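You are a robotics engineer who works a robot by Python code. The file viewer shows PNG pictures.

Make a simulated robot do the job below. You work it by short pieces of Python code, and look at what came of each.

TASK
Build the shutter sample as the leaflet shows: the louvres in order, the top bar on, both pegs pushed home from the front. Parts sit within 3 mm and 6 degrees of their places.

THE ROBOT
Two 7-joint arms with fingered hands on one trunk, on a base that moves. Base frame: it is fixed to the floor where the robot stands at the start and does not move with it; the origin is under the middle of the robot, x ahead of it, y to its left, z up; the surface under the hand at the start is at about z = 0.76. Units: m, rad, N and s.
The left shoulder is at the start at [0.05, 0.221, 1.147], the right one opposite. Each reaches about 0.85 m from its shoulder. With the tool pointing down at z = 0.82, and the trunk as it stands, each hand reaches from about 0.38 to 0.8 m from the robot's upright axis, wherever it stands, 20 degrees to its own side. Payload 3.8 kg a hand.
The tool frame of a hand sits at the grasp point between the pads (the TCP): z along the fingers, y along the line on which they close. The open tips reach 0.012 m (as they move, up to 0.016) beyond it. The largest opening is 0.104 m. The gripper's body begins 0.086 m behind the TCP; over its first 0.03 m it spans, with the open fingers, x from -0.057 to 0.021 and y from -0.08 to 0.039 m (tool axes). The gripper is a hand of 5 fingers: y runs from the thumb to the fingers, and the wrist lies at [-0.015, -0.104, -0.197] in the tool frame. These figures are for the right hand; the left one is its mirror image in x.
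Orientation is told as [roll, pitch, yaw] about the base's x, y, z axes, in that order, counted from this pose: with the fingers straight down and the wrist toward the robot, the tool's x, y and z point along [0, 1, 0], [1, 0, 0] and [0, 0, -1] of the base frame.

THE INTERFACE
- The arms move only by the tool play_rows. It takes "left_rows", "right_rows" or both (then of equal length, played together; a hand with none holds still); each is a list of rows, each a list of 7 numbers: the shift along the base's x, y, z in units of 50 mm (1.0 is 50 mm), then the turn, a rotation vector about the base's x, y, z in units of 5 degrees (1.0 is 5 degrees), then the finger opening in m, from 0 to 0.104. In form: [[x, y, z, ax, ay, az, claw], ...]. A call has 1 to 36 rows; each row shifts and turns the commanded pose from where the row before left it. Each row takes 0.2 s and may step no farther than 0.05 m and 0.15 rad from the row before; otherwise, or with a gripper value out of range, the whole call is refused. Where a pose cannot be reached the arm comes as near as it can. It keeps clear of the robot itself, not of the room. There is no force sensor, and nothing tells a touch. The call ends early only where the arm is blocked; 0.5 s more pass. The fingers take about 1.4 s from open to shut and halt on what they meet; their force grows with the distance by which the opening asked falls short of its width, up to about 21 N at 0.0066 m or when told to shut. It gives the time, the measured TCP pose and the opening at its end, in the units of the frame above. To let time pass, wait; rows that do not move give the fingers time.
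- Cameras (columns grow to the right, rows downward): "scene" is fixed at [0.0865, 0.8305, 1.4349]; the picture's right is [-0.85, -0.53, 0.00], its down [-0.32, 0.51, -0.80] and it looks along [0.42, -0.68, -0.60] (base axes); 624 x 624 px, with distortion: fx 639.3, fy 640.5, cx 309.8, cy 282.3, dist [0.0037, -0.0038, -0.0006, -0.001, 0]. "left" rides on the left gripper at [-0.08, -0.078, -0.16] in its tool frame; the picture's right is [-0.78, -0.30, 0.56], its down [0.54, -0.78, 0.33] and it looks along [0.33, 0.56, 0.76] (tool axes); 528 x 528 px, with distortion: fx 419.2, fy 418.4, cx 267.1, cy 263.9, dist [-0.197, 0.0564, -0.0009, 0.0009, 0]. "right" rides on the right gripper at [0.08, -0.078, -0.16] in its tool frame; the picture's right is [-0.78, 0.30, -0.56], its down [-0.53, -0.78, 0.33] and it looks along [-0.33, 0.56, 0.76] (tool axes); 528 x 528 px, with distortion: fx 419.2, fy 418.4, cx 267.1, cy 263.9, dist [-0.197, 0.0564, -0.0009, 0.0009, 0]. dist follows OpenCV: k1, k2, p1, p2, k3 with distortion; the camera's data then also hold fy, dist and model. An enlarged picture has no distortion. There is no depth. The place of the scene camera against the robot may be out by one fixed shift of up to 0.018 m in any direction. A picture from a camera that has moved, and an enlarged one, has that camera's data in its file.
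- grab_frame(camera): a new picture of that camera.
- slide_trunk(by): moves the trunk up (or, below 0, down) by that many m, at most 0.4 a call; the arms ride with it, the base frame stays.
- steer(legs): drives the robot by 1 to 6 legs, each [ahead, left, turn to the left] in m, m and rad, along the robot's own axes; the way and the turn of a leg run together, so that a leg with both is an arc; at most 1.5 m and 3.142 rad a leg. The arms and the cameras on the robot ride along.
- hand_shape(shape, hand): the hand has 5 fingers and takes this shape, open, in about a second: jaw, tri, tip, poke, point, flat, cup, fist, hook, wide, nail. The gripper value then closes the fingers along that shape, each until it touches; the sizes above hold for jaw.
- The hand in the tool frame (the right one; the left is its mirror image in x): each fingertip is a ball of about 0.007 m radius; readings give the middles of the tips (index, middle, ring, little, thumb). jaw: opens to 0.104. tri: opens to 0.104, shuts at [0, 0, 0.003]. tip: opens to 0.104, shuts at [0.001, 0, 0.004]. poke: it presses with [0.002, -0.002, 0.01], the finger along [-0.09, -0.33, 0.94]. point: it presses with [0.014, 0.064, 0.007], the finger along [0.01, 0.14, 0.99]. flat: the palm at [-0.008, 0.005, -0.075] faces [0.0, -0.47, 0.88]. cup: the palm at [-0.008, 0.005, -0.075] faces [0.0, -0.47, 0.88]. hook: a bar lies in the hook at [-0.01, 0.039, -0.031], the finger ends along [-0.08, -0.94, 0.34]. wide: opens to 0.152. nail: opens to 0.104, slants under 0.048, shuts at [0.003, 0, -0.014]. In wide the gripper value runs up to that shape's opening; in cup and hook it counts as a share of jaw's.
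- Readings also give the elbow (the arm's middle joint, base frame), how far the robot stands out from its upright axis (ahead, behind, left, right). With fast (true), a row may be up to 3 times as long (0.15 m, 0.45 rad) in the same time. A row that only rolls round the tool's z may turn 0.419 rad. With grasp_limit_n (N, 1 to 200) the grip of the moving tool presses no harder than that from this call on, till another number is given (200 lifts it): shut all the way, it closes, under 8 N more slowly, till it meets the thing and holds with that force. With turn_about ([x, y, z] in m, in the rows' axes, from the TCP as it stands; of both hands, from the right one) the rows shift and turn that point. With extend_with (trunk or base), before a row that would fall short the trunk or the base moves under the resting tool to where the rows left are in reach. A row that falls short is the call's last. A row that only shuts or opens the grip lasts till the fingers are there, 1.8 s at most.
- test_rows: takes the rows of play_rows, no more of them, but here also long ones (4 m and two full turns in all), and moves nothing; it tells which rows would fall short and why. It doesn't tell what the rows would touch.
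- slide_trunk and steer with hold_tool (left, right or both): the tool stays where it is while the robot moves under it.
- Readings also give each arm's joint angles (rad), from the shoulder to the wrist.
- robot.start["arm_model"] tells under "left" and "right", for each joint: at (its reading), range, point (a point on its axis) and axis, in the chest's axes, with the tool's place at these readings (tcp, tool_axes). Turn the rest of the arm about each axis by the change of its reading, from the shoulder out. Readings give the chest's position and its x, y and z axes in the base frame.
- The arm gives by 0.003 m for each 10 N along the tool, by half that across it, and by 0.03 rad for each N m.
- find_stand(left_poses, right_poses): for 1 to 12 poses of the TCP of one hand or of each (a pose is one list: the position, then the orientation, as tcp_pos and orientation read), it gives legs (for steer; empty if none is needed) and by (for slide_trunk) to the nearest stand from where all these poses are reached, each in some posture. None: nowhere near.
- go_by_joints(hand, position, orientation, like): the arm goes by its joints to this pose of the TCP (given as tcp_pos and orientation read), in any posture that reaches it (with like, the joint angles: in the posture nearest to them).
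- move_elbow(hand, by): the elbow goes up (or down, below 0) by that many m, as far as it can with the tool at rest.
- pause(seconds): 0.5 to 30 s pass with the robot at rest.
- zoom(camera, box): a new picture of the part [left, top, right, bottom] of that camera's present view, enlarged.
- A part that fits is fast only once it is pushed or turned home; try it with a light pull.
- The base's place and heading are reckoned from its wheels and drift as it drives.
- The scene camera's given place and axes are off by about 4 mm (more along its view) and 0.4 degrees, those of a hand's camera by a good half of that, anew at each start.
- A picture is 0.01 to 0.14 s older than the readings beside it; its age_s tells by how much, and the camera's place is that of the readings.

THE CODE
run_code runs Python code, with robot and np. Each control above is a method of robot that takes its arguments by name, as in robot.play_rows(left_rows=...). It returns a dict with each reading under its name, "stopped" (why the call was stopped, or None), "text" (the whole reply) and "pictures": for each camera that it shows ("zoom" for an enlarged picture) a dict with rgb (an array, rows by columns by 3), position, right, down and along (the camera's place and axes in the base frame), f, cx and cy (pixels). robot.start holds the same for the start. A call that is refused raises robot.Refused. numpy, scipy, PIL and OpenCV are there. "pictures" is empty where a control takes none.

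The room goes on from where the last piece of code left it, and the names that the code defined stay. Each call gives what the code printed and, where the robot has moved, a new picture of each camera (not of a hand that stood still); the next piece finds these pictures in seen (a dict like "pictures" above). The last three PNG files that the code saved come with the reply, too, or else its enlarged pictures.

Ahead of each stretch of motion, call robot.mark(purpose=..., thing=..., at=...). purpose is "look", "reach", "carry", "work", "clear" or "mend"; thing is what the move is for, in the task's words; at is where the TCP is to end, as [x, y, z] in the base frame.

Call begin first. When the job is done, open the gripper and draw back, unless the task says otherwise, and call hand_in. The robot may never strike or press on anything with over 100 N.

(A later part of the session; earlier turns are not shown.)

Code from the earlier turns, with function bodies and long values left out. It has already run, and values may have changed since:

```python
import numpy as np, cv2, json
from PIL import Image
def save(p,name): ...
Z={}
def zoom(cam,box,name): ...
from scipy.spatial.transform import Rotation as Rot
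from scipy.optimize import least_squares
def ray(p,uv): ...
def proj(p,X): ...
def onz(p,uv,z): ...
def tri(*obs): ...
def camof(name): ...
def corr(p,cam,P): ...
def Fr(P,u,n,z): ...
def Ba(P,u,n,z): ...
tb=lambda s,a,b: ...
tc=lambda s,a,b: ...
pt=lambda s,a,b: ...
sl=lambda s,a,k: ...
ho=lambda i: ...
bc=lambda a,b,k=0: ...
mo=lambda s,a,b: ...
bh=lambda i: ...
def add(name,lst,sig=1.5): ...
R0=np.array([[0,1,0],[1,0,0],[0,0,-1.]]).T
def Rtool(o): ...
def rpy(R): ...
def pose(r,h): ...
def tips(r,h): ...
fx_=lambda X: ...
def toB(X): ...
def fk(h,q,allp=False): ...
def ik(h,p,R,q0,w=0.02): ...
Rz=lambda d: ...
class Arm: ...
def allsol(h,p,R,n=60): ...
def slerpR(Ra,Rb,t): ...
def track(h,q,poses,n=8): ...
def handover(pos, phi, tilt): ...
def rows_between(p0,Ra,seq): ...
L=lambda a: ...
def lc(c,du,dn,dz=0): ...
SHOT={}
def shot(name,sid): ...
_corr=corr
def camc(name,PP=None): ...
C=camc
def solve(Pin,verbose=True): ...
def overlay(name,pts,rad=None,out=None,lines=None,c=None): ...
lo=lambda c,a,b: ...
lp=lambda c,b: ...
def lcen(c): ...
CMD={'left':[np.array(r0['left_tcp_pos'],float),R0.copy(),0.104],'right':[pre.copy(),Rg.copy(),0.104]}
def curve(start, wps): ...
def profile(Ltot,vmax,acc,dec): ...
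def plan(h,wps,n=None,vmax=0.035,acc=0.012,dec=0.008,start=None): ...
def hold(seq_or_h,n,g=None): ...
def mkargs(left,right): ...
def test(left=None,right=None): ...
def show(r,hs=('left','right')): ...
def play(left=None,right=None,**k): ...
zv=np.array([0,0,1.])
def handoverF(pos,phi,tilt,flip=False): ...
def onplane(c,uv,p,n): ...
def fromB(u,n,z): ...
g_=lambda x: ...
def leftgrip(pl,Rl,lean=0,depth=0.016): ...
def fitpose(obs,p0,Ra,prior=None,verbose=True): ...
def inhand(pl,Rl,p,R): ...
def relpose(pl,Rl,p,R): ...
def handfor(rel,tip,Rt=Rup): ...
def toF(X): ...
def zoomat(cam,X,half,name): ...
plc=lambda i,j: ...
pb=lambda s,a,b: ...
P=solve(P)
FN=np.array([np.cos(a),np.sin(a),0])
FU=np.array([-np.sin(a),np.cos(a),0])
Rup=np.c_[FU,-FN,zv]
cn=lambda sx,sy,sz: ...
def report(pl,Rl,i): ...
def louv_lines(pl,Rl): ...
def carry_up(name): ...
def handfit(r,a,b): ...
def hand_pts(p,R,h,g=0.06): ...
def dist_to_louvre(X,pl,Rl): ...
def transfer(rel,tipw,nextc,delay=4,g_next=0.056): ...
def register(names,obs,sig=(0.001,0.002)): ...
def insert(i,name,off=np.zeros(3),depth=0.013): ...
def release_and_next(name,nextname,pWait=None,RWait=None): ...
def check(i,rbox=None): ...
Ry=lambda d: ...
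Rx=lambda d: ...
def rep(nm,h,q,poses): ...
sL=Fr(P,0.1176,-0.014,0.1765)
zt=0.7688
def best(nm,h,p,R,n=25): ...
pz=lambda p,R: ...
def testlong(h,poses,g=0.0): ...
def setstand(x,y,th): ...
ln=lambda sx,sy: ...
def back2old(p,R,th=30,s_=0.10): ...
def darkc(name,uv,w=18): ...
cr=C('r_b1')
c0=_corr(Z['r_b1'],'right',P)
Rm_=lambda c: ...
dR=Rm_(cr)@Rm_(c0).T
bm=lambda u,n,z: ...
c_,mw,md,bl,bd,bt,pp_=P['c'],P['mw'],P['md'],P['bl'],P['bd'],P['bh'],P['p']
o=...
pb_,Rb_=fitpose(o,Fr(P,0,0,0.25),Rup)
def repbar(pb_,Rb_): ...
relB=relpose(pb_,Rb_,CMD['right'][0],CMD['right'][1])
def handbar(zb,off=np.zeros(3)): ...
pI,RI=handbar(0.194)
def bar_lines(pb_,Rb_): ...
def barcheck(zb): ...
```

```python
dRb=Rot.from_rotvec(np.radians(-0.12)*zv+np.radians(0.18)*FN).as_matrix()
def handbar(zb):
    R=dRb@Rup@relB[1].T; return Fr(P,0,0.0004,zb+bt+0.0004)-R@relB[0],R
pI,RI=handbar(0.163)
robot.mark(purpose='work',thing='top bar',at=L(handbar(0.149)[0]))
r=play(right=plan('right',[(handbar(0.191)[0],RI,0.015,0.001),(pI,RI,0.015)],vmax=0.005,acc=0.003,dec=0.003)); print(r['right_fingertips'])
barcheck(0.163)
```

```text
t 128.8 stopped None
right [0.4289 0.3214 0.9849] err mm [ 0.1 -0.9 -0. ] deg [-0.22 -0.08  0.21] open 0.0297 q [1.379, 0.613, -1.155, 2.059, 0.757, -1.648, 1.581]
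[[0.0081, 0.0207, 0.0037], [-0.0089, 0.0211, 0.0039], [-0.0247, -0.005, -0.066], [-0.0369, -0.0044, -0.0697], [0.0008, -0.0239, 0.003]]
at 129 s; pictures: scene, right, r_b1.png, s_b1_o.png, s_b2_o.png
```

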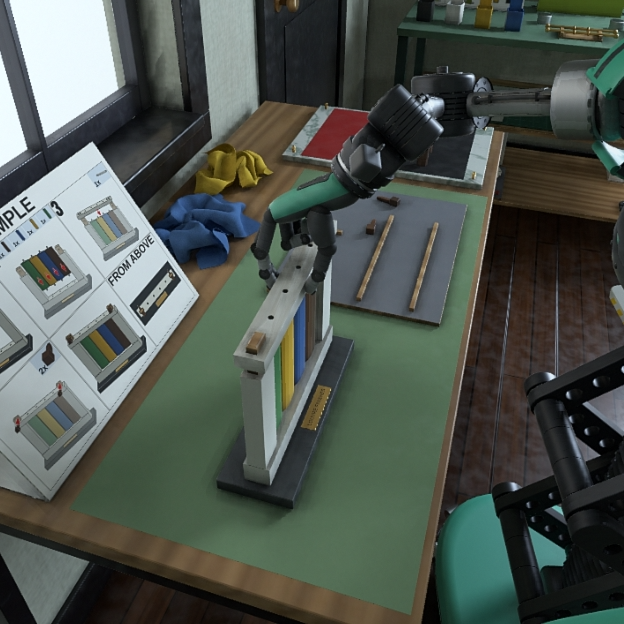

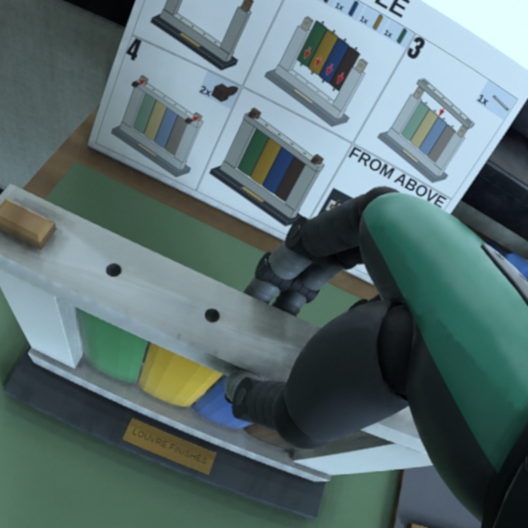

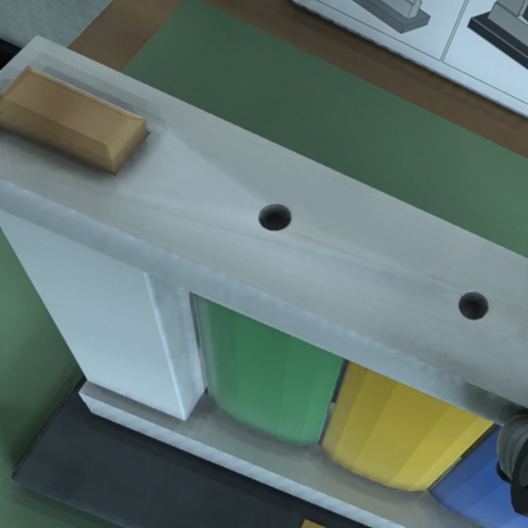

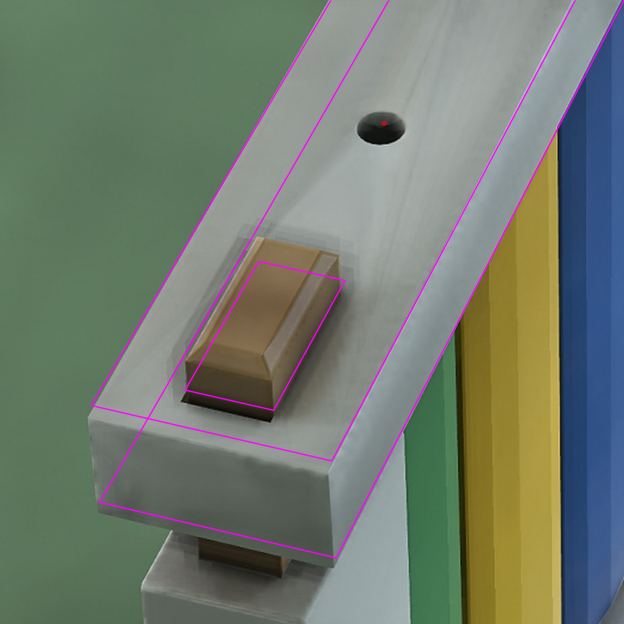

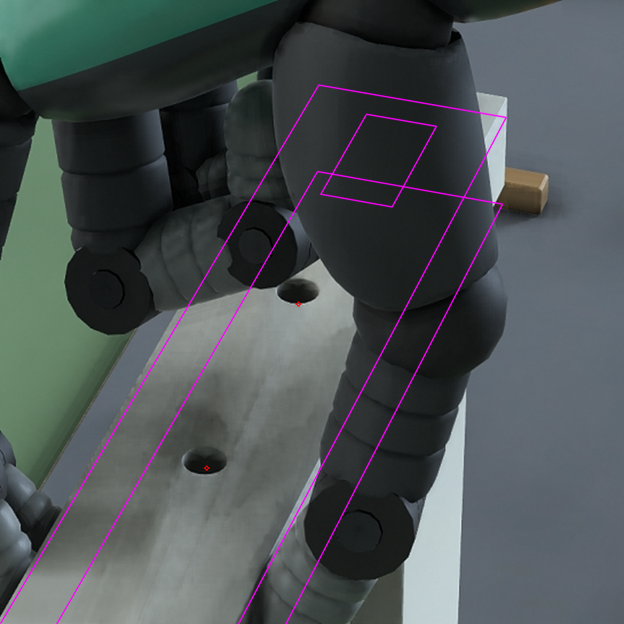

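```python
dRb=Rot.from_rotvec(np.radians(-0.12)*zv+np.radians(1.25)*FN).as_matrix()
def handbar(zb):
    R=dRb@Rup@relB[1].T; return Fr(P,-0.0004,0.0003,zb+bt-0.0005)-R@relB[0],R
pI,RI=handbar(0.1485)
robot.mark(purpose='work',thing='top bar',at=L(pI))
r=play(right=plan('right',[(handbar(0.162)[0],RI,0.015,0.001),(pI,RI,0.015)],vmax=0.003,acc=0.003,dec=0.003)); print(r['right_fingertips'])
barcheck(0.1489)
```

```text
t 130.5 stopped None
right [0.4278 0.3218 0.9694] err mm [-1.  -0.2 -0.1] deg [ 0.02 -0.02  0.22] open 0.0295 q [1.358, 0.639, -1.182, 2.077, 0.73, -1.597, 1.609]
[[0.0081, 0.0207, 0.0037], [-0.0085, 0.0211, 0.0038], [-0.0247, -0.005, -0.066], [-0.0369, -0.0044, -0.0697], [-0.0008, -0.0228, 0.0038]]
at 131 s; pictures: scene, right, r_b1.png, s_b1_o.png, s_b2_o.png
```

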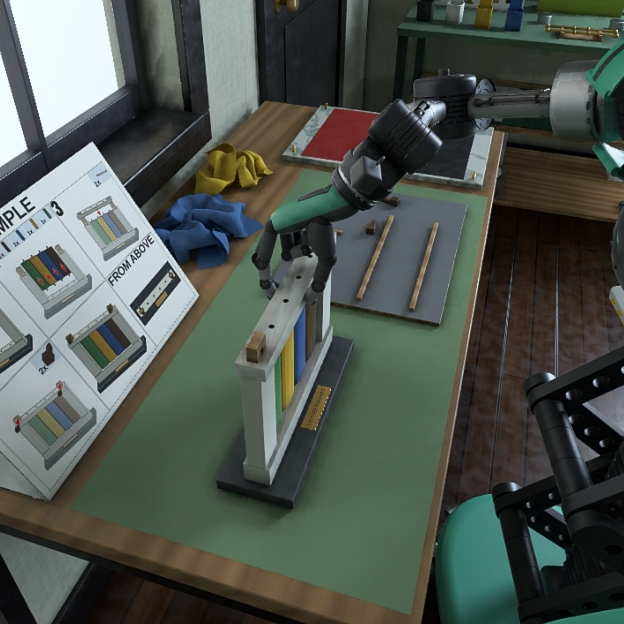

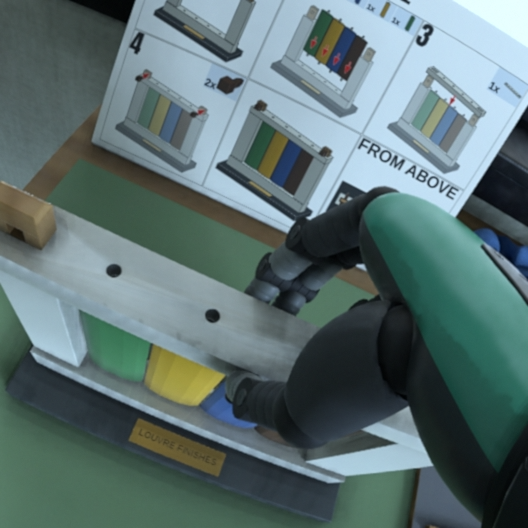

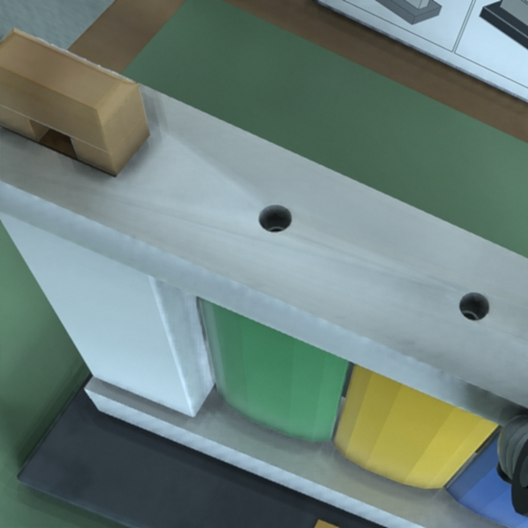

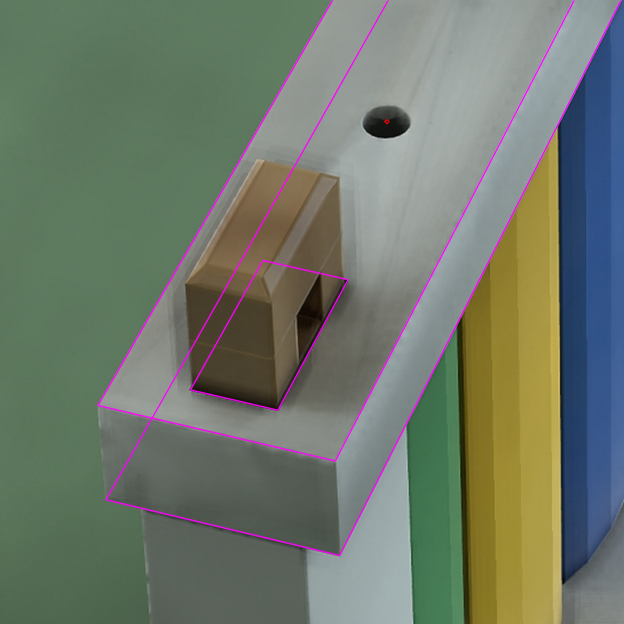

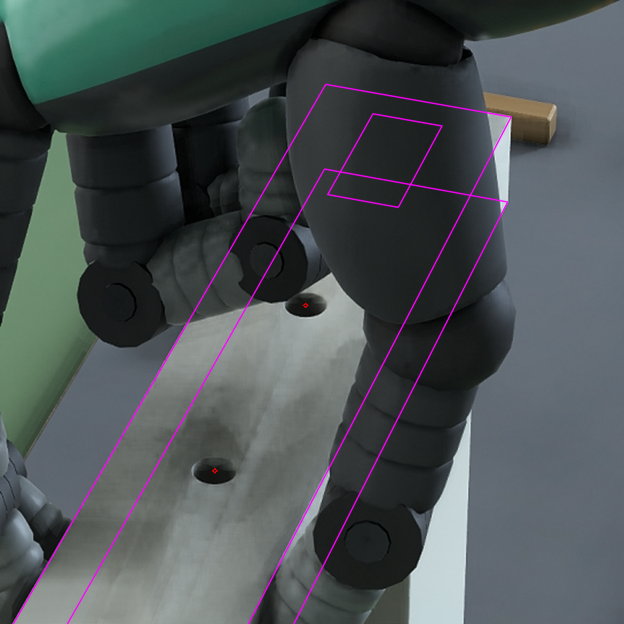

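```python
# peg axes: x toward the tip, y to its left, z up; origin at the bottom centre of the head
def pegR(yaw): return Rz(yaw)
def pfit():
    cA,cB,cR=C('s_pegA'),C('s_pegB'),C('r_pegA0')
    def f(x):
        ax,ay,aw,bx,by,bw,hl,hw,hh,L_,tw_,t1,t0,sw_,sh,sx,dx,dy=x
        A=lambda m:np.array([ax,ay,zt])+Rz(aw)@np.array(m); B=lambda m:np.array([bx,by,zt])+Rz(bw)@np.array(m); d=np.array([dx,dy,0])
        ob=[(cA,A((hl,hw,hh)),(249,251)),(cA,A((hl,-hw,hh)),(364,265)),(cA,A((-hl,hw,hh)),(224,316)),(cA,A((-hl,-hw,hh)),(340,332)),(cA,A((-hl,hw,0)),(221,400)),(cA,A((-hl,-hw,0)),(334,415)),
            (cA,A((L_,tw_,t1)),(334,181)),(cA,A((L_,-tw_,t1)),(366,185)),(cA,A((sx,sw_,sh)),(309,206)),(cA,A((sx,-sw_,sh)),(366,212)),
            (cB,B((hl,-hw,hh)),(385,214)),(cB,B((-hl,-hw,hh)),(490,244)),(cB,B((-hl,hw,hh)),(442,289)),(cB,B((hl,hw,hh)),(334,260)),(cB,B((-hl,hw,0)),(437,372)),(cB,B((hl,hw,0)),(330,340)),
            (cB,B((L_,tw_,t1)),(148,226)),(cB,B((L_,-tw_,t1)),(164,213)),(cB,B((L_,tw_,t0)),(147,255)),(cB,B((sx,sw_,sh)),(203,238)),(cB,B((sx,-sw_,sh)),(229,216)),
            (cR,A((-hl,-hw,hh))+d,(280,111)),(cR,A((-hl,hw,hh))+d,(379,154)),(cR,A((hl,-hw,hh))+d,(254,279)),(cR,A((hl,hw,hh))+d,(358,323)),(cR,A((-hl,-hw,0))+d,(200,110)),(cR,A((hl,-hw,0))+d,(171,272)),(cR,A((hl,-sw_,sh))+d,(245,293)),(cR,A((hl,sw_,sh))+d,(296,316))]
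        return np.concatenate([proj(c,X)[0]-uv for c,X,uv in ob])
    s=least_squares(f,[.544,-.131,-78,.5518,-.2535,-1,.008,.008,.015,.04,.002,.006,.002,.004,.008,.032,0,0],x_scale=[.001,.001,1]*2+[.001]*12)
    print(s.fun.round(0)); return s.x
x=pfit(); print(x[:6],(x[6:]*1000).round(1),'hl hw hh L tipw t1 t0 sw sh sx dx dy')
PG=dict(A=(np.array([x[0],x[1],zt]),x[2]),B=(np.array([x[3],x[4],zt]),x[5])); pg=x[6:16]
```

```text
[ 2. -1.  0.  2.  2. -1. -0.  1. -1. -2. -1.  1. -1. -0. -0.  1. -0. -2. -1.  1. -1. -0.  1.  2.  2.  2.  2. -1. -2. -1. -2. -1.  1. -0. -1. -0. -0. -0.  1.
  0. -1. -0. -1. -0.  0.  2.  0.  4.  1.  4. -2. -2. -0.  0. -0. -4.  1. -5.]
[  0.5444  -0.1315 -73.5339   0.5522  -0.2541   0.3065] [ 8.5  7.7 13.2 40.7  2.3  6.1  1.2  3.9  7.7 31.1  0.8  1.2] hl hw hh L tipw t1 t0 sw sh sx dx dy
at 131 s; pictures: none, as the robot has not moved
```

```python
OD=dict(c=c0['position'].copy(),off=np.array([-0.0015,0.0014,0.0003]),yaw=0.31)
def toread(p,R): return Rz(-OD['yaw'])@(np.array(p)-OD['off']-OD['c'])+OD['c'],Rz(-OD['yaw'])@R
def peggrip(p,yaw): 
    return p+Rz(yaw)@[-0.001,0,0]+zv*0.0127,Rz(yaw+90)@R0
gA,RA=toread(*peggrip(*PG['A'])); print(gA,np.degrees(rpy(RA)))
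p0,R_=CMD['right'][0],CMD['right'][1]
s1=[(p0+zv*0.0005,R_,0.05)]
v=Fr(P,-0.23,0.05,0.235)
s=s1+plan('right',[(p0+zv*0.08,R_,0.055,0.03),(v,slerpR(R_,RA,0.5),0.07,0.1),(gA+zv*0.045,RA,0.09)],start=s1[-1],acc=0.009)
for p,R,g in s[:14]: print(toF(p),(hand_pts(p,R,'right',g)[:,2].min()-P['fz']).round(3))
kw,_=mkargs(None,s); t=robot.test_rows(**kw); print(len(s),t['text'][:100])
if t['text'].startswith('every row'):
    robot.mark(purpose='clear',thing='top bar',at=L(gA+zv*0.045))
    r=play(right=s)
    robot.mark(purpose='reach',thing='left peg',at=L(gA))
    r=robot.hand_shape(shape='tip',hand='right'); CMD['right'][2]=0.104; show(r,('right',)); print(r['right_fingertips'])
    zoomat('scene',Fr(P,0,0,0.16),75,'s_top')
    zoom('right',[200,270,340,410],'r_p0')
```

```text
[ 0.5431 -0.1331  0.7812] [ 0.      0.     16.1561]
[ -2.1   2.3 161.2] 0.155
[ -2.1   2.3 166.5] 0.16
[ -2.1   2.3 180.7] 0.175
[ -2.1   2.3 203.7] 0.198
[ -9.9   4.  233.5] 0.227
[-42.2  10.7 239.7] 0.234
[-75.9  17.8 238.8] 0.233
[-109.6   24.8  238. ] 0.232
[-143.3   31.8  236.9] 0.232
[-177.    37.2  232.7] 0.227
[-210.2   40.3  224.1] 0.219
[-242.    40.9  210.9] 0.206
[-271.7   39.1  193.6] 0.189
[-298.8   34.9  172.8] 0.168
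23 every row is in reach
right fingertips at the last pose, as now bent (base frame): [[0.561, -0.12, 0
t 136.7 stopped None
right [ 0.5432 -0.1335  0.8273] err mm [ 0.1 -0.4  1.1] deg [-0.23  0.17 -0.23] open 0.0894 q [0.955, 1.934, -1.368, 2.117, 0.906, -0.489, 0.937]
t 137.6 stopped None
right [ 0.5433 -0.1333  0.8276] err mm [ 0.2 -0.2  1.4] deg [-0.23  0.17 -0.23] open 0.1014 q [0.955, 1.934, -1.368, 2.117, 0.906, -0.49, 0.939]
[[-0.0002, 0.0562, 0.0025], [-0.0092, -0.0039, -0.0427], [-0.0254, -0.0077, -0.0554], [-0.036, -0.0086, -0.0615], [-0.0004, -0.0593, 0.002]]
at 138 s; pictures: scene, right, s_top.png, r_p0.png
```

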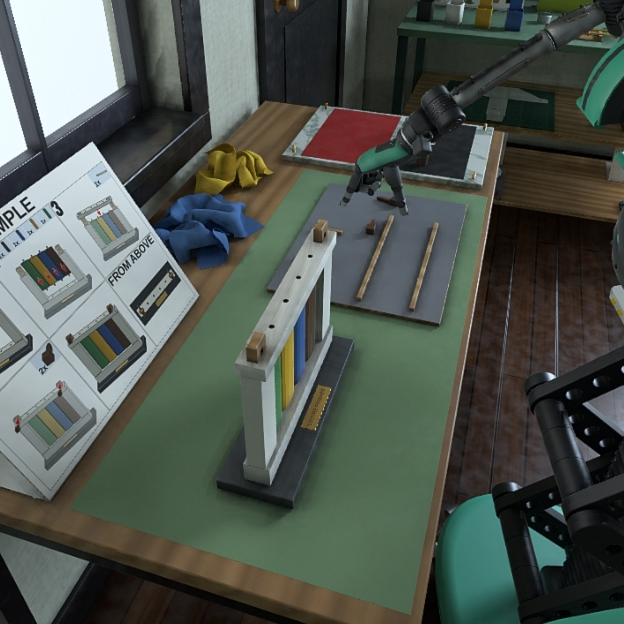

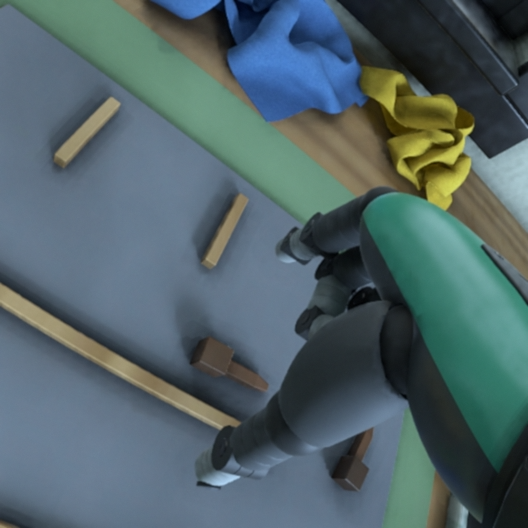

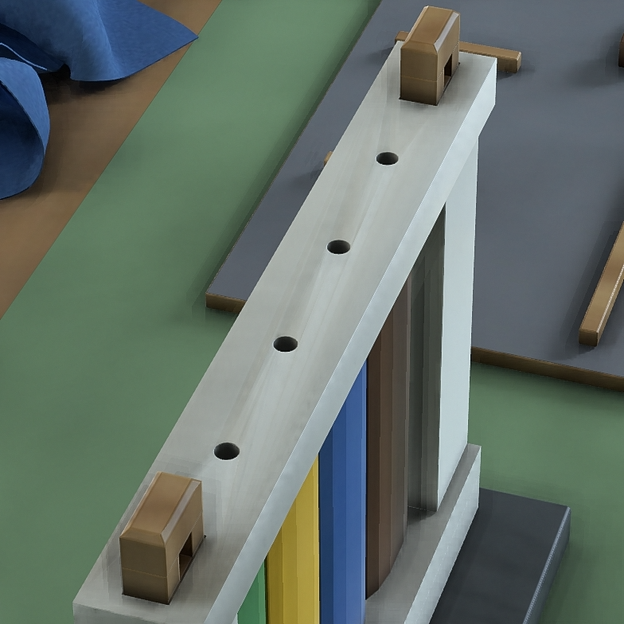

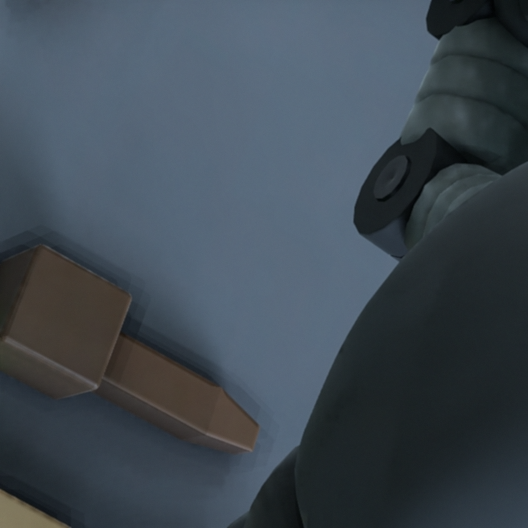

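```python
zoom('right',[180,315,280,415],'r_p1')
zoom('right',[305,410,405,510],'r_p2')
hl,hw,hh,PL,ptw,pt1,pt0,psw,psh,psx=pg
def peg_lines(p,R):
    W=lambda m:p+R@np.array(m); ls=[]
    def box(x0,w0,z00,z01,x1,w1,z10,z11):
        a=[(x0,w0,z00),(x0,-w0,z00),(x0,-w0,z01),(x0,w0,z01)]; b=[(x1,w1,z10),(x1,-w1,z10),(x1,-w1,z11),(x1,w1,z11)]
        for i in range(4): ls.extend([(W(a[i]),W(a[(i+1)%4])),(W(b[i]),W(b[(i+1)%4])),(W(a[i]),W(b[i]))])
    box(-hl,hw,0,hh,hl,hw,0,hh); box(hl,psw,0,psh,psx,psw,0,psh); box(psx,psw,0,psh,PL,ptw,pt0,pt1)
    return ls
for n,k in [('r_p1','A'),('r_p2','B')]:
    p,R=toread(PG[k][0],Rz(PG[k][1])); overlay(n,[],lines=peg_lines(p,R))
```

```text
at 138 s; pictures: r_p2.png, r_p1_o.png, r_p2_o.png
```

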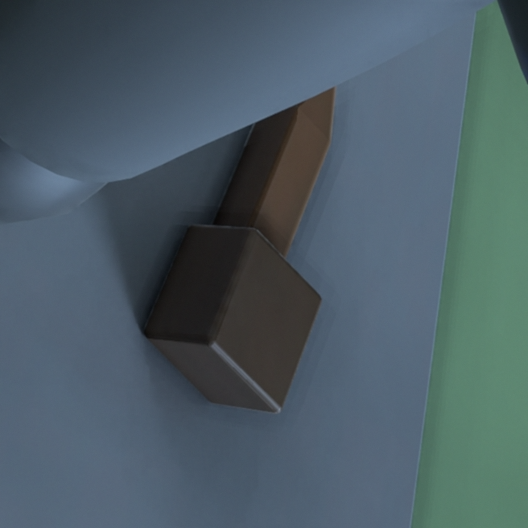

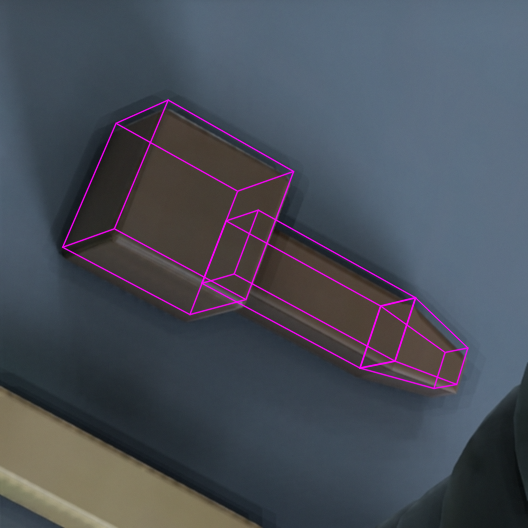

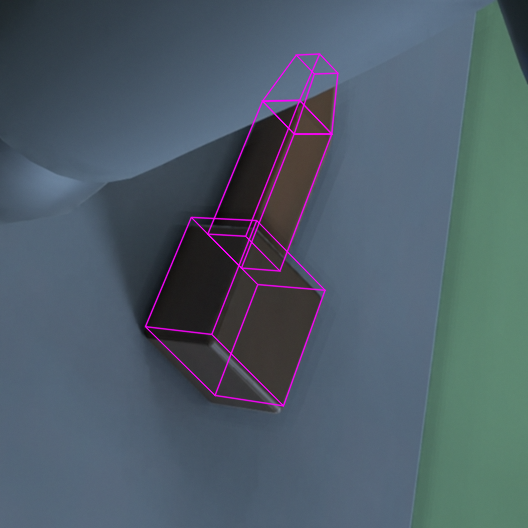

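```python
pR,RR=pose(r,'right'); cc=C('r_p1')
for nm,uv,z in [('rail top far a',(0,392),zt+0.008),('rail top far b',(255,525),zt+0.008),('head bot thumb side back',(63,250),zt),('head bot thumb side front',(189,318),zt),('head top thumb back',(114,236),zt+hh),('head top thumb front',(244,306),zt+hh),('head top far back',(168,108),zt+hh),('head top far front',(291,178),zt+hh)]:
    print(nm,(RR.T@(onz(cc,uv,z)-pR)*1000).round(1))
```

```text
rail top far a [ 10.6 -26.5  50.9]
rail top far b [-21.6 -27.   51. ]
head bot thumb side back [ 7.8 -8.  58.8]
head bot thumb side front [-9.1 -8.1 58.9]
head top thumb back [ 7.7 -8.5 45.6]
head top thumb front [-9.1 -8.5 45.7]
head top far back [ 7.7  6.8 45.6]
head top far front [-9.   6.8 45.6]
at 138 s; pictures: none, as the robot has not moved
```

```python
g=np.r_[(CMD['right'][0]+RA[:,1]*0.002+RA[:,0]*0.0008)[:2],0.7808]
robot.mark(purpose='reach',thing='left peg',at=L(g))
p0=CMD['right'][0]
s=[(p0*(1-t)+(g+zv*0.016)*t,RA,o_) for t,o_ in [(0.12,0.088),(0.35,0.072),(0.6,0.056),(0.8,0.040),(0.92,0.027),(1.0,0.022)]]+[(g+zv*d,RA,0.022) for d in (0.012,0.008,0.004,0.0015,0.0)]
r=play(right=s); print(r['right_fingertips'])
zoom('right',[190,290,330,430],'r_p1')
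zoomat('scene',PG['A'][0]+zv*0.01,22,'s_p1')
```

```text
t 140.3 stopped None
right [ 0.5438 -0.1325  0.7816] err mm [-1.  -0.8  0.8] deg [-0.2   0.06 -0.23] open 0.0196 q [0.962, 1.833, -1.475, 2.042, 0.698, -0.45, 1.1]
[[-0.0001, 0.0189, 0.0056], [-0.0084, -0.0033, -0.0478], [-0.0251, -0.0069, -0.0562], [-0.0363, -0.0081, -0.0623], [0.0, -0.0181, 0.0031]]
at 140 s; pictures: scene, right, r_p1.png, s_p1.png
```

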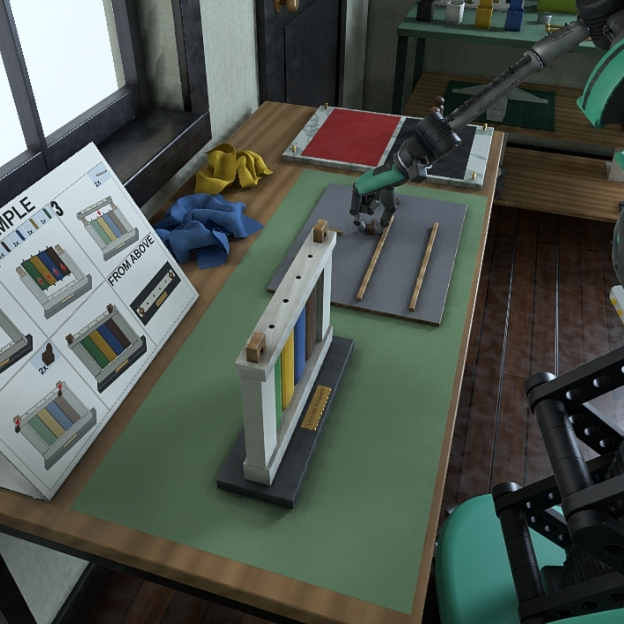

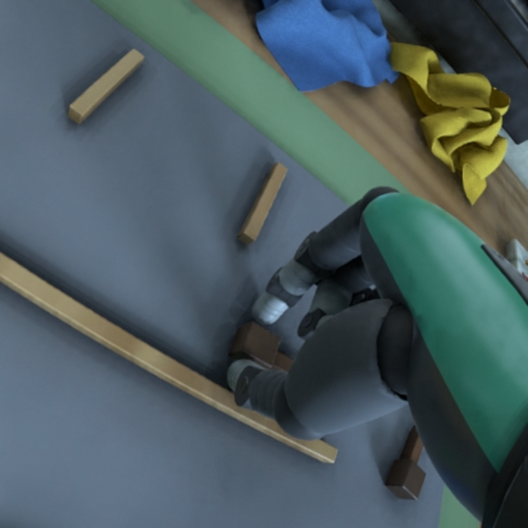

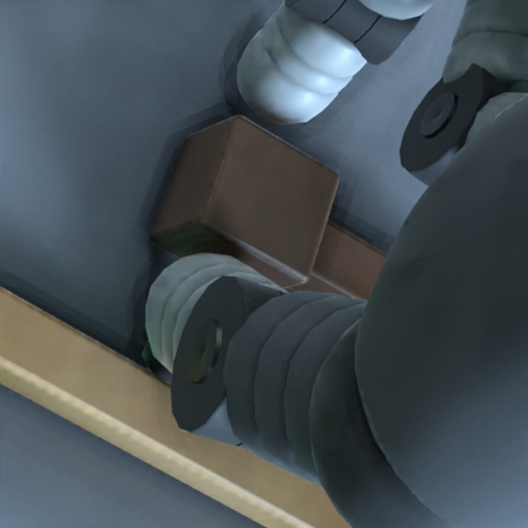

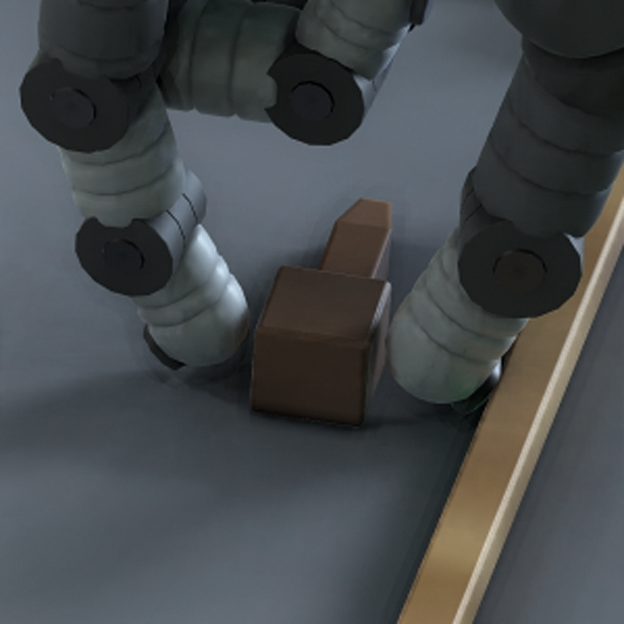

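```python
g2=g+zv*0.0004-RA[:,1]*0.0008
r=play(right=[(g2,RA,0.022)][:0]+hold('right',1,0.0),grasp_limit_n=7); print(r['right_fingertips'])
zoom('right',[190,290,330,430],'r_p1')
t_=np.array(r['right_fingertips']); gap=t_[0,1]-t_[4,1]; print(gap)
if gap>0.025:
    robot.mark(purpose='carry',thing='left peg',at=L(sL-FN*0.05))
    r=play(right=plan('right',[(g+zv*0.022,RA,0.0)],acc=0.005,dec=0.012)); print(r['right_fingertips'])
    zoom('right',[190,290,330,430],'r_p2')
    zoomat('scene',PG['A'][0]+zv*0.03,22,'s_p1')
```

```text
t 141.7 stopped None
right [ 0.5436 -0.1326  0.7811] err mm [-1.2 -0.9  0.3] deg [-0.23  0.17 -0.23] open 0.0123 q [0.962, 1.833, -1.475, 2.042, 0.696, -0.45, 1.101]
[[-0.0001, 0.0141, 0.0033], [-0.008, -0.0028, -0.053], [-0.0243, -0.0073, -0.0608], [-0.0364, -0.0083, -0.0672], [0.0, -0.0127, 0.0025]]
0.026799999999999997
t 143.0 stopped None
right [ 0.5435 -0.1328  0.8032] err mm [-1.3 -1.1  0.4] deg [-0.23  0.17 -0.23] open 0.0123 q [0.949, 1.881, -1.417, 2.082, 0.796, -0.469, 1.026]
[[-0.0001, 0.0141, 0.0033], [-0.0079, -0.0031, -0.0589], [-0.0248, -0.0053, -0.0651], [-0.0375, -0.0056, -0.0707], [0.0, -0.0127, 0.0025]]
at 143 s; pictures: scene, right, r_p1.png, r_p2.png, s_p1.png
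```

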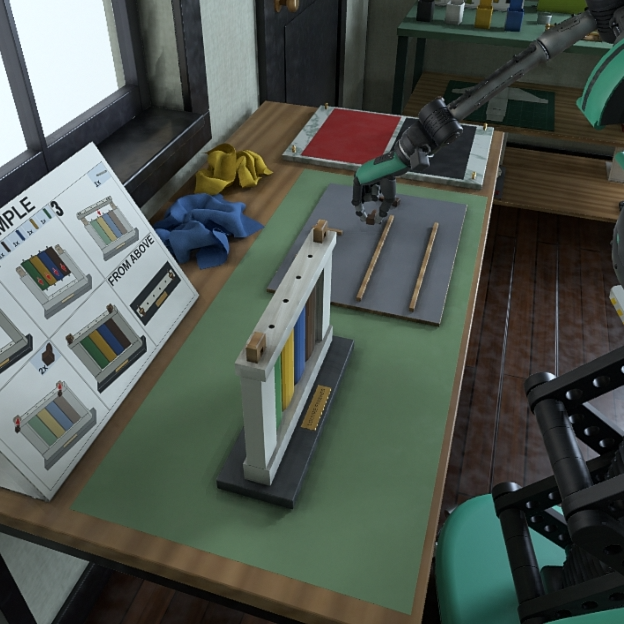

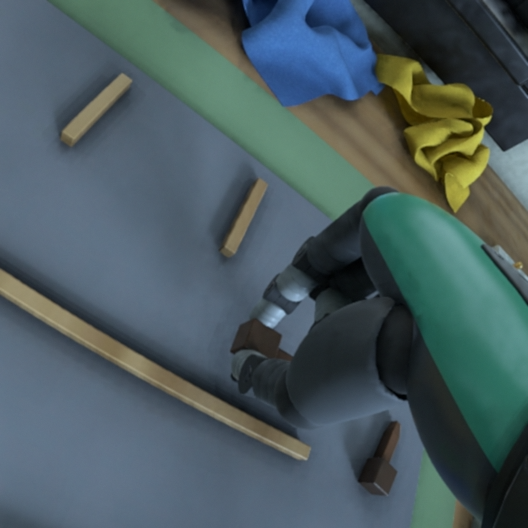

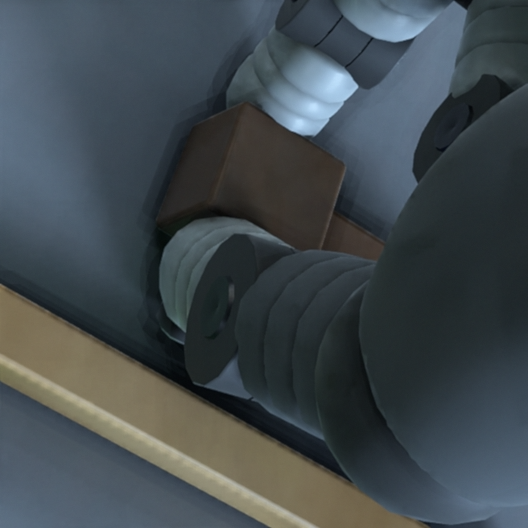

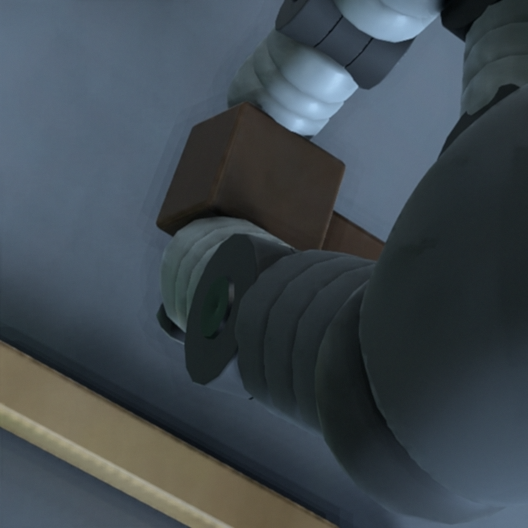

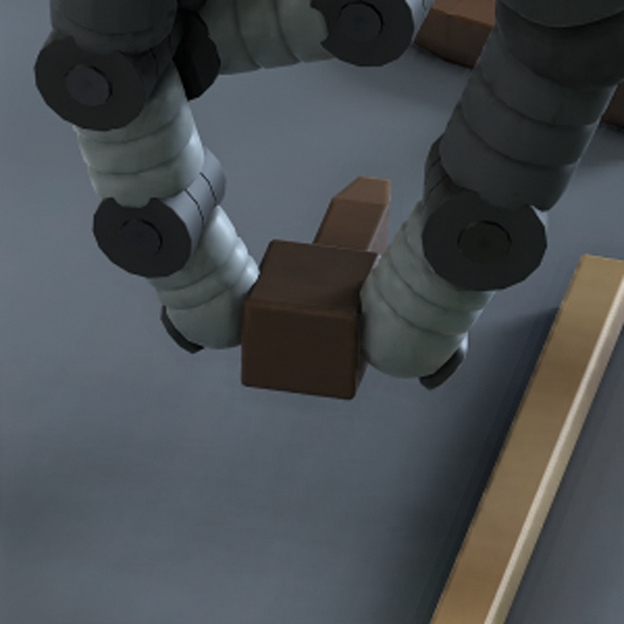

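```python
RpegT=np.c_[FN,FU,zv]   # peg pointing away from the robot
def slotpose(s,tip_n,dz=0.0):   # peg origin with its tip at tip_n, shank centred in the slot
    return Fr(P,s*P['c'],tip_n-PL,P['H']+(P['s0']+P['s1'])/2-psh/2+dz)
pAr,RAr=toread(PG['A'][0]+zv*0.022,Rz(PG['A'][1]))
relP=relpose(pAr+RA[:,1]*0.001,RAr,CMD['right'][0],CMD['right'][1]); print(relP)
def handpeg(p,Rt=RpegT):
    R=Rt@relP[1].T; return p-R@relP[0],R
pI,RI=toread(*handpeg(slotpose(1,-0.021,0.001)))
p0=CMD['right'][0]
s=plan('right',[(p0+zv*0.10+[-0.01,0.02,0],slerpR(RA,RI,0.2),0.0,0.09),(Fr(P,-0.2,-0.085,0.205),slerpR(RA,RI,0.7),0.0,0.1),(Fr(P,0.09,-0.085,0.195),RI,0.0,0.03),(pI,RI,0.0)],acc=0.009,dec=0.006)
for p,R,g_ in s: print(toF(p),toF(p+R@(relP[0]+relP[1]@[PL,0,0])))
kw,_=mkargs(None,s); t=robot.test_rows(**kw); print(len(s),t['text'][:200])
if t['text'].startswith('every row'):
    robot.mark(purpose='carry',thing='left peg',at=L(pI))
    r=play(right=s,grasp_limit_n=12); print(r['right_fingertips'])
    zoomat('scene',Fr(P,P['c'],-0.03,0.175),44,'s_p1')
    zoom('right',[190,290,330,430],'r_p1')
```

```text
(array([-0.0018, -0.001 ,  0.0123]), array([[-1., -0.,  0.],
       [-0.,  1.,  0.],
       [ 0.,  0., -1.]]))
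[-469.2   -1.    -0.9] [-511.8   -0.2  -13.2]
[-466.1   -1.7   12.9] [-508.5    0.9    0.6]
[-459.3   -3.3   34.7] [-501.5    2.2   22.4]
[-445.8   -7.1   63. ] [-487.2    2.7   50.7]
[-425.6  -13.1   90. ] [-465.7    1.2   77.7]
[-400.5  -20.8  111.8] [-438.8   -2.4   99.5]
[-371.8  -29.9  128.2] [-408.1   -7.8  115.9]
[-341.8  -39.5  141.6] [-375.9  -14.1  129.3]
[-311.8  -49.2  155. ] [-343.4  -20.7  142.7]
[-281.7  -58.7  168.4] [-310.6  -27.5  156.1]
[-250.8  -67.3  180.2] [-276.7  -33.6  167.9]
[-218.6  -74.3  189.6] [-241.6  -38.5  177.3]
[-185.4  -79.6  196.4] [-205.6  -42.1  184.1]
[-151.6  -83.1  200.4] [-169.   -44.3  188.1]
[-117.4  -84.8  201.8] [-132.4  -45.   189.5]
[-83.2 -85.  201. ] [-95.9 -44.4 188.7]
[-48.9 -85.  199.8] [-59.5 -43.8 187.5]
[-14.7 -85.  198.6] [-23.  -43.3 186.3]
[ 19.6 -85.  197.4] [ 13.6 -42.9 185.1]
[ 51.8 -85.  196.3] [ 48.  -42.6 184. ]
[ 78.1 -83.2 194.3] [ 75.9 -40.7 182. ]
[ 96.9 -76.5 189.8] [ 95.4 -34.  177.5]
[108.5 -69.  185. ] [107.3 -26.5 172.7]
[114.7 -63.7 181.7] [113.5 -21.2 169.4]
[116.8 -62.  180.6] [115.6 -19.5 168.3]
25 every row is in reach
right fingertips at the last pose, as now bent (base frame): [[0.333, 0.434, 0.986], [0.345, 0.419, 1.049], [0.362, 0.422, 1.055], [0.374, 0.425, 1.061], [0.34, 0.408, 0.987]]
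t 148.3 stopped None
right [0.3364 0.4213 0.9886] err mm [ 0.   0.7 -0.8] deg [-0.17  0.19 -0.02] open 0.0109 q [1.382, 0.281, -1.065, 1.635, 1.316, -1.339, -0.091]
[[0.0015, 0.0133, 0.0041], [-0.0079, -0.0031, -0.0589], [-0.0248, -0.0036, -0.0654], [-0.0375, -0.0056, -0.0707], [0.0009, -0.0117, 0.0025]]
at 148 s; pictures: scene, right, s_p1.png, r_p1.png
```

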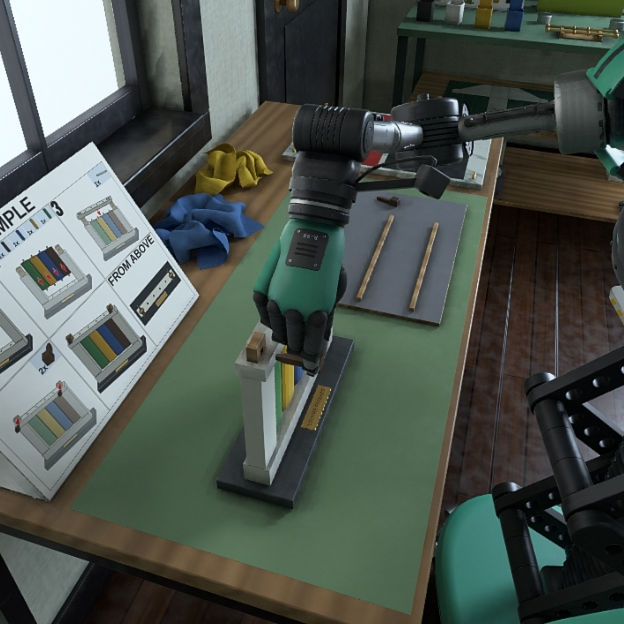

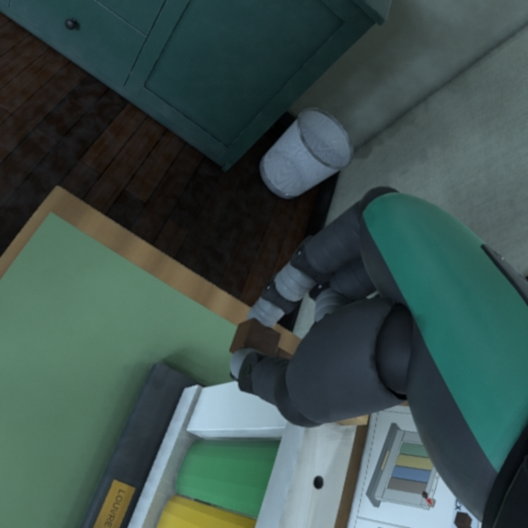

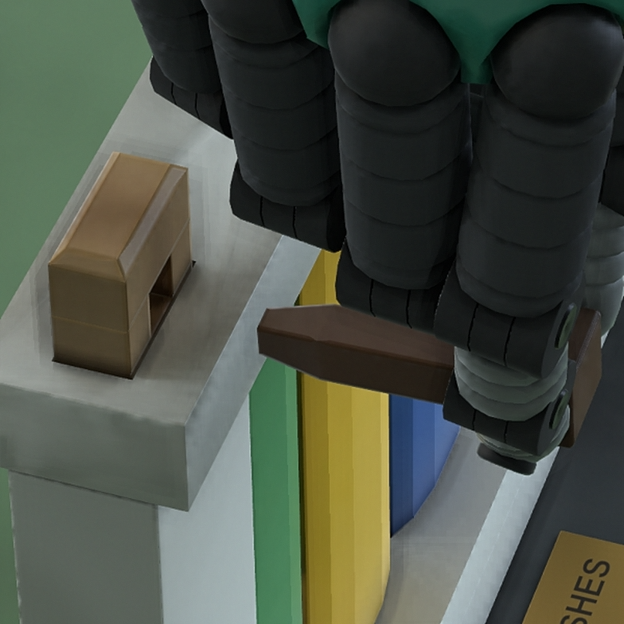

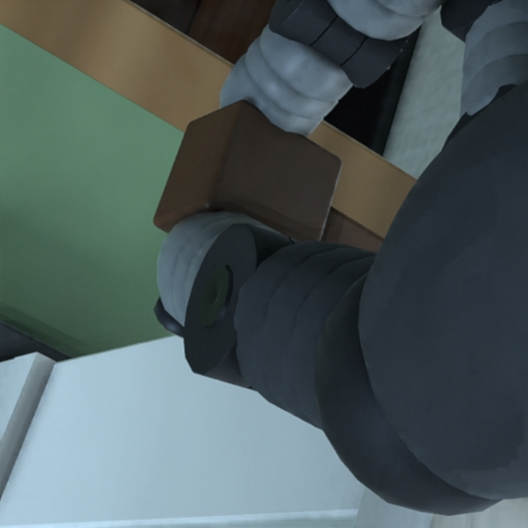

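```python
zoom('right',[260,400,388,528],'r_p2')
zoom('right',[85,370,243,528],'r_p3')
```

```text
at 148 s; pictures: r_p2.png, r_p3.png
```

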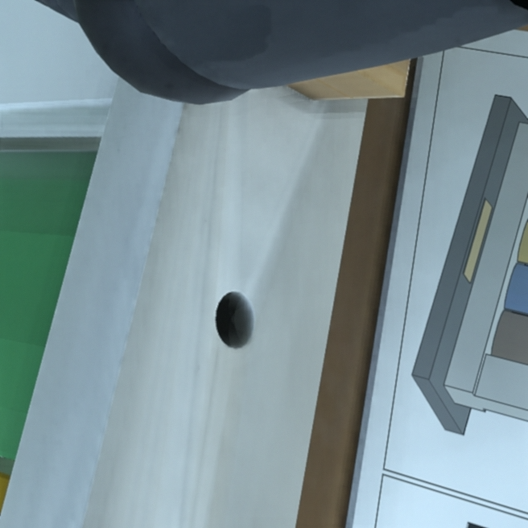

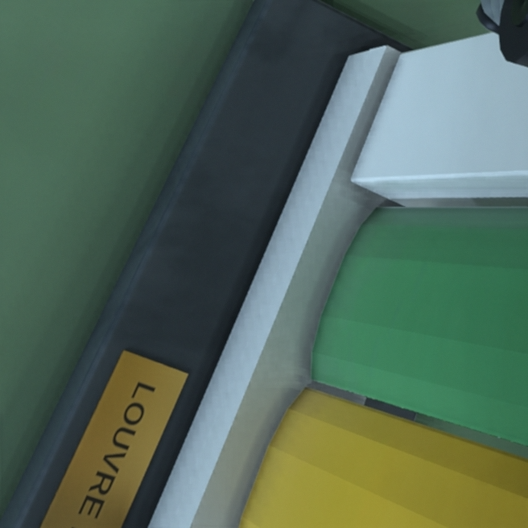

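```python
zB=P['H']+bt
register(['r_p1','r_p2','r_p3'],[('r_p2',Fr(P,1.5*pp_,0,zB),(234.5,320)),('r_p2',Fr(P,c_-P['tw'],P['td'],zB),(313,100)),('r_p2',tc(1,-1,1),(405,97)),('r_p3',plc(1,0),(123,350)),('r_p3',plc(1,1),(189,373)),('r_p3',pb(1,-1,-1),(351,180)),('r_p3',pb(1,1,-1),(401,52))],sig=(0.003,0.005))
print('camera offset',(C('r_p1')['position']-_corr(Z['r_p1'],'right',P)['position'])*1000)
o=[('r_p1',(-hl,hw,hh),(243,100)),('r_p1',(hl,hw,hh),(341,160)),('r_p1',(-hl,hw,0),(188,124)),('r_p1',(-hl,-hw,0),(153,224)),
('s_p1',(PL,ptw,pt1),(258,327)),('s_p1',(PL,ptw,pt0),(260,352)),('s_p1',(PL,-ptw,pt1),(267,309)),('s_p1',(psx,psw,psh),(297,338)),('s_p1',(psx,psw,0),(300,372)),('s_p1',(psx,-psw,psh),(316,303)),('s_p1',(-hl,-hw,hh),(600,313)),('s_p1',(-hl,hw,0),(573,448))]
pP,RP=fitpose(o,slotpose(1,-0.021),RpegT)
def reppeg(pP,RP,s):
    print('tip centre',toF(pP+RP@[PL,0,(pt0+pt1)/2]),'head front/shank centre',toF(pP+RP@[hl,0,psh/2]),'slot',toF(Fr(P,s*c_,-P['td'],P['H']+(P['s0']+P['s1'])/2)),'rot (u,n,z)',np.degrees(np.c_[FU,FN,zv].T@Rot.from_matrix(RP@RpegT.T).as_rotvec()).round(1))
reppeg(pP,RP,1)
for n in ['s_p1','r_p1']: overlay(n,[sl(1,a,k)(P) for a in (-1,1) for k in (0,1)],lines=peg_lines(pP,RP))
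```

```text
register [-1.6 -2.1 -1.1  0.9  0.5 -7.2] res [ 0.9  1.8 -1.  -0.8 -0.1 -1.2  1.2 -0.8 -0.7  0.1 -0.6 -0.2  0.2  0.9]
camera offset [-2.8167 -0.1494  0.7009]
res [-0.5  1.5  5.3 -1.4  4.5  0.8  4.3  5.1 -5.7  0.  -7.5 -0.9 -5.4 -2.8 15.1  1.8 12.1  5.9 11.7  0.8 -1.9  0.2 -4.6  3.6]
tip centre [120.7 -22.1 172.1] head front/shank centre [119.4 -54.3 171.8] slot [117.6  -5.9 171.4] rot (u,n,z) [-0.9  0.   2.3]
at 148 s; pictures: s_p1_o.png, r_p1_o.png
```

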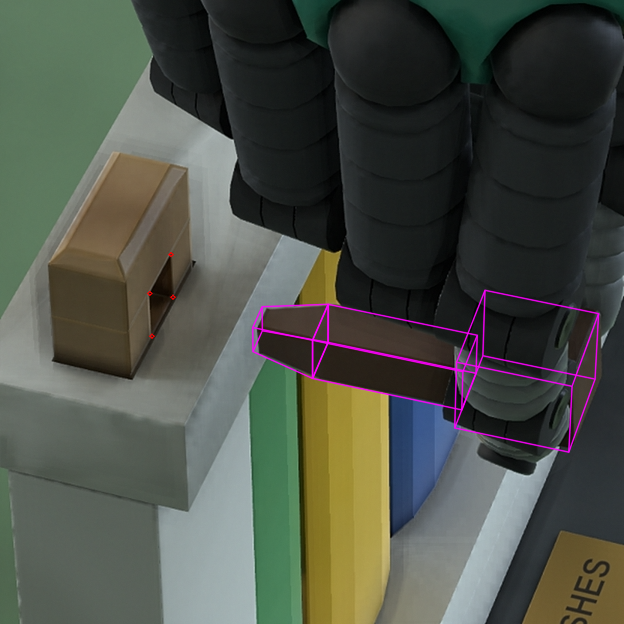

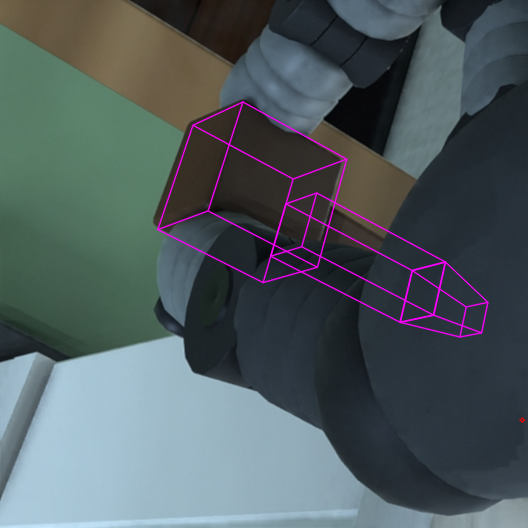

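```python
def bright(name,gam=0.55):
    im=Z[name]['rgb'].astype(float); Image.fromarray((255*(im/255)**gam).astype(np.uint8)).resize((im.shape[1]*2,im.shape[0]*2),Image.BICUBIC).save(name+'_b.png')
zoom('right',[220,300,308,388],'r_p4'); SHOT['r_p4']=SHOT['r_p1']
zoom('scene',[268,332,332,396],'s_p4')
bright('r_p4'); bright('s_p4')
```

```text
at 148 s; pictures: s_p4.png, r_p4_b.png, s_p4_b.png
```

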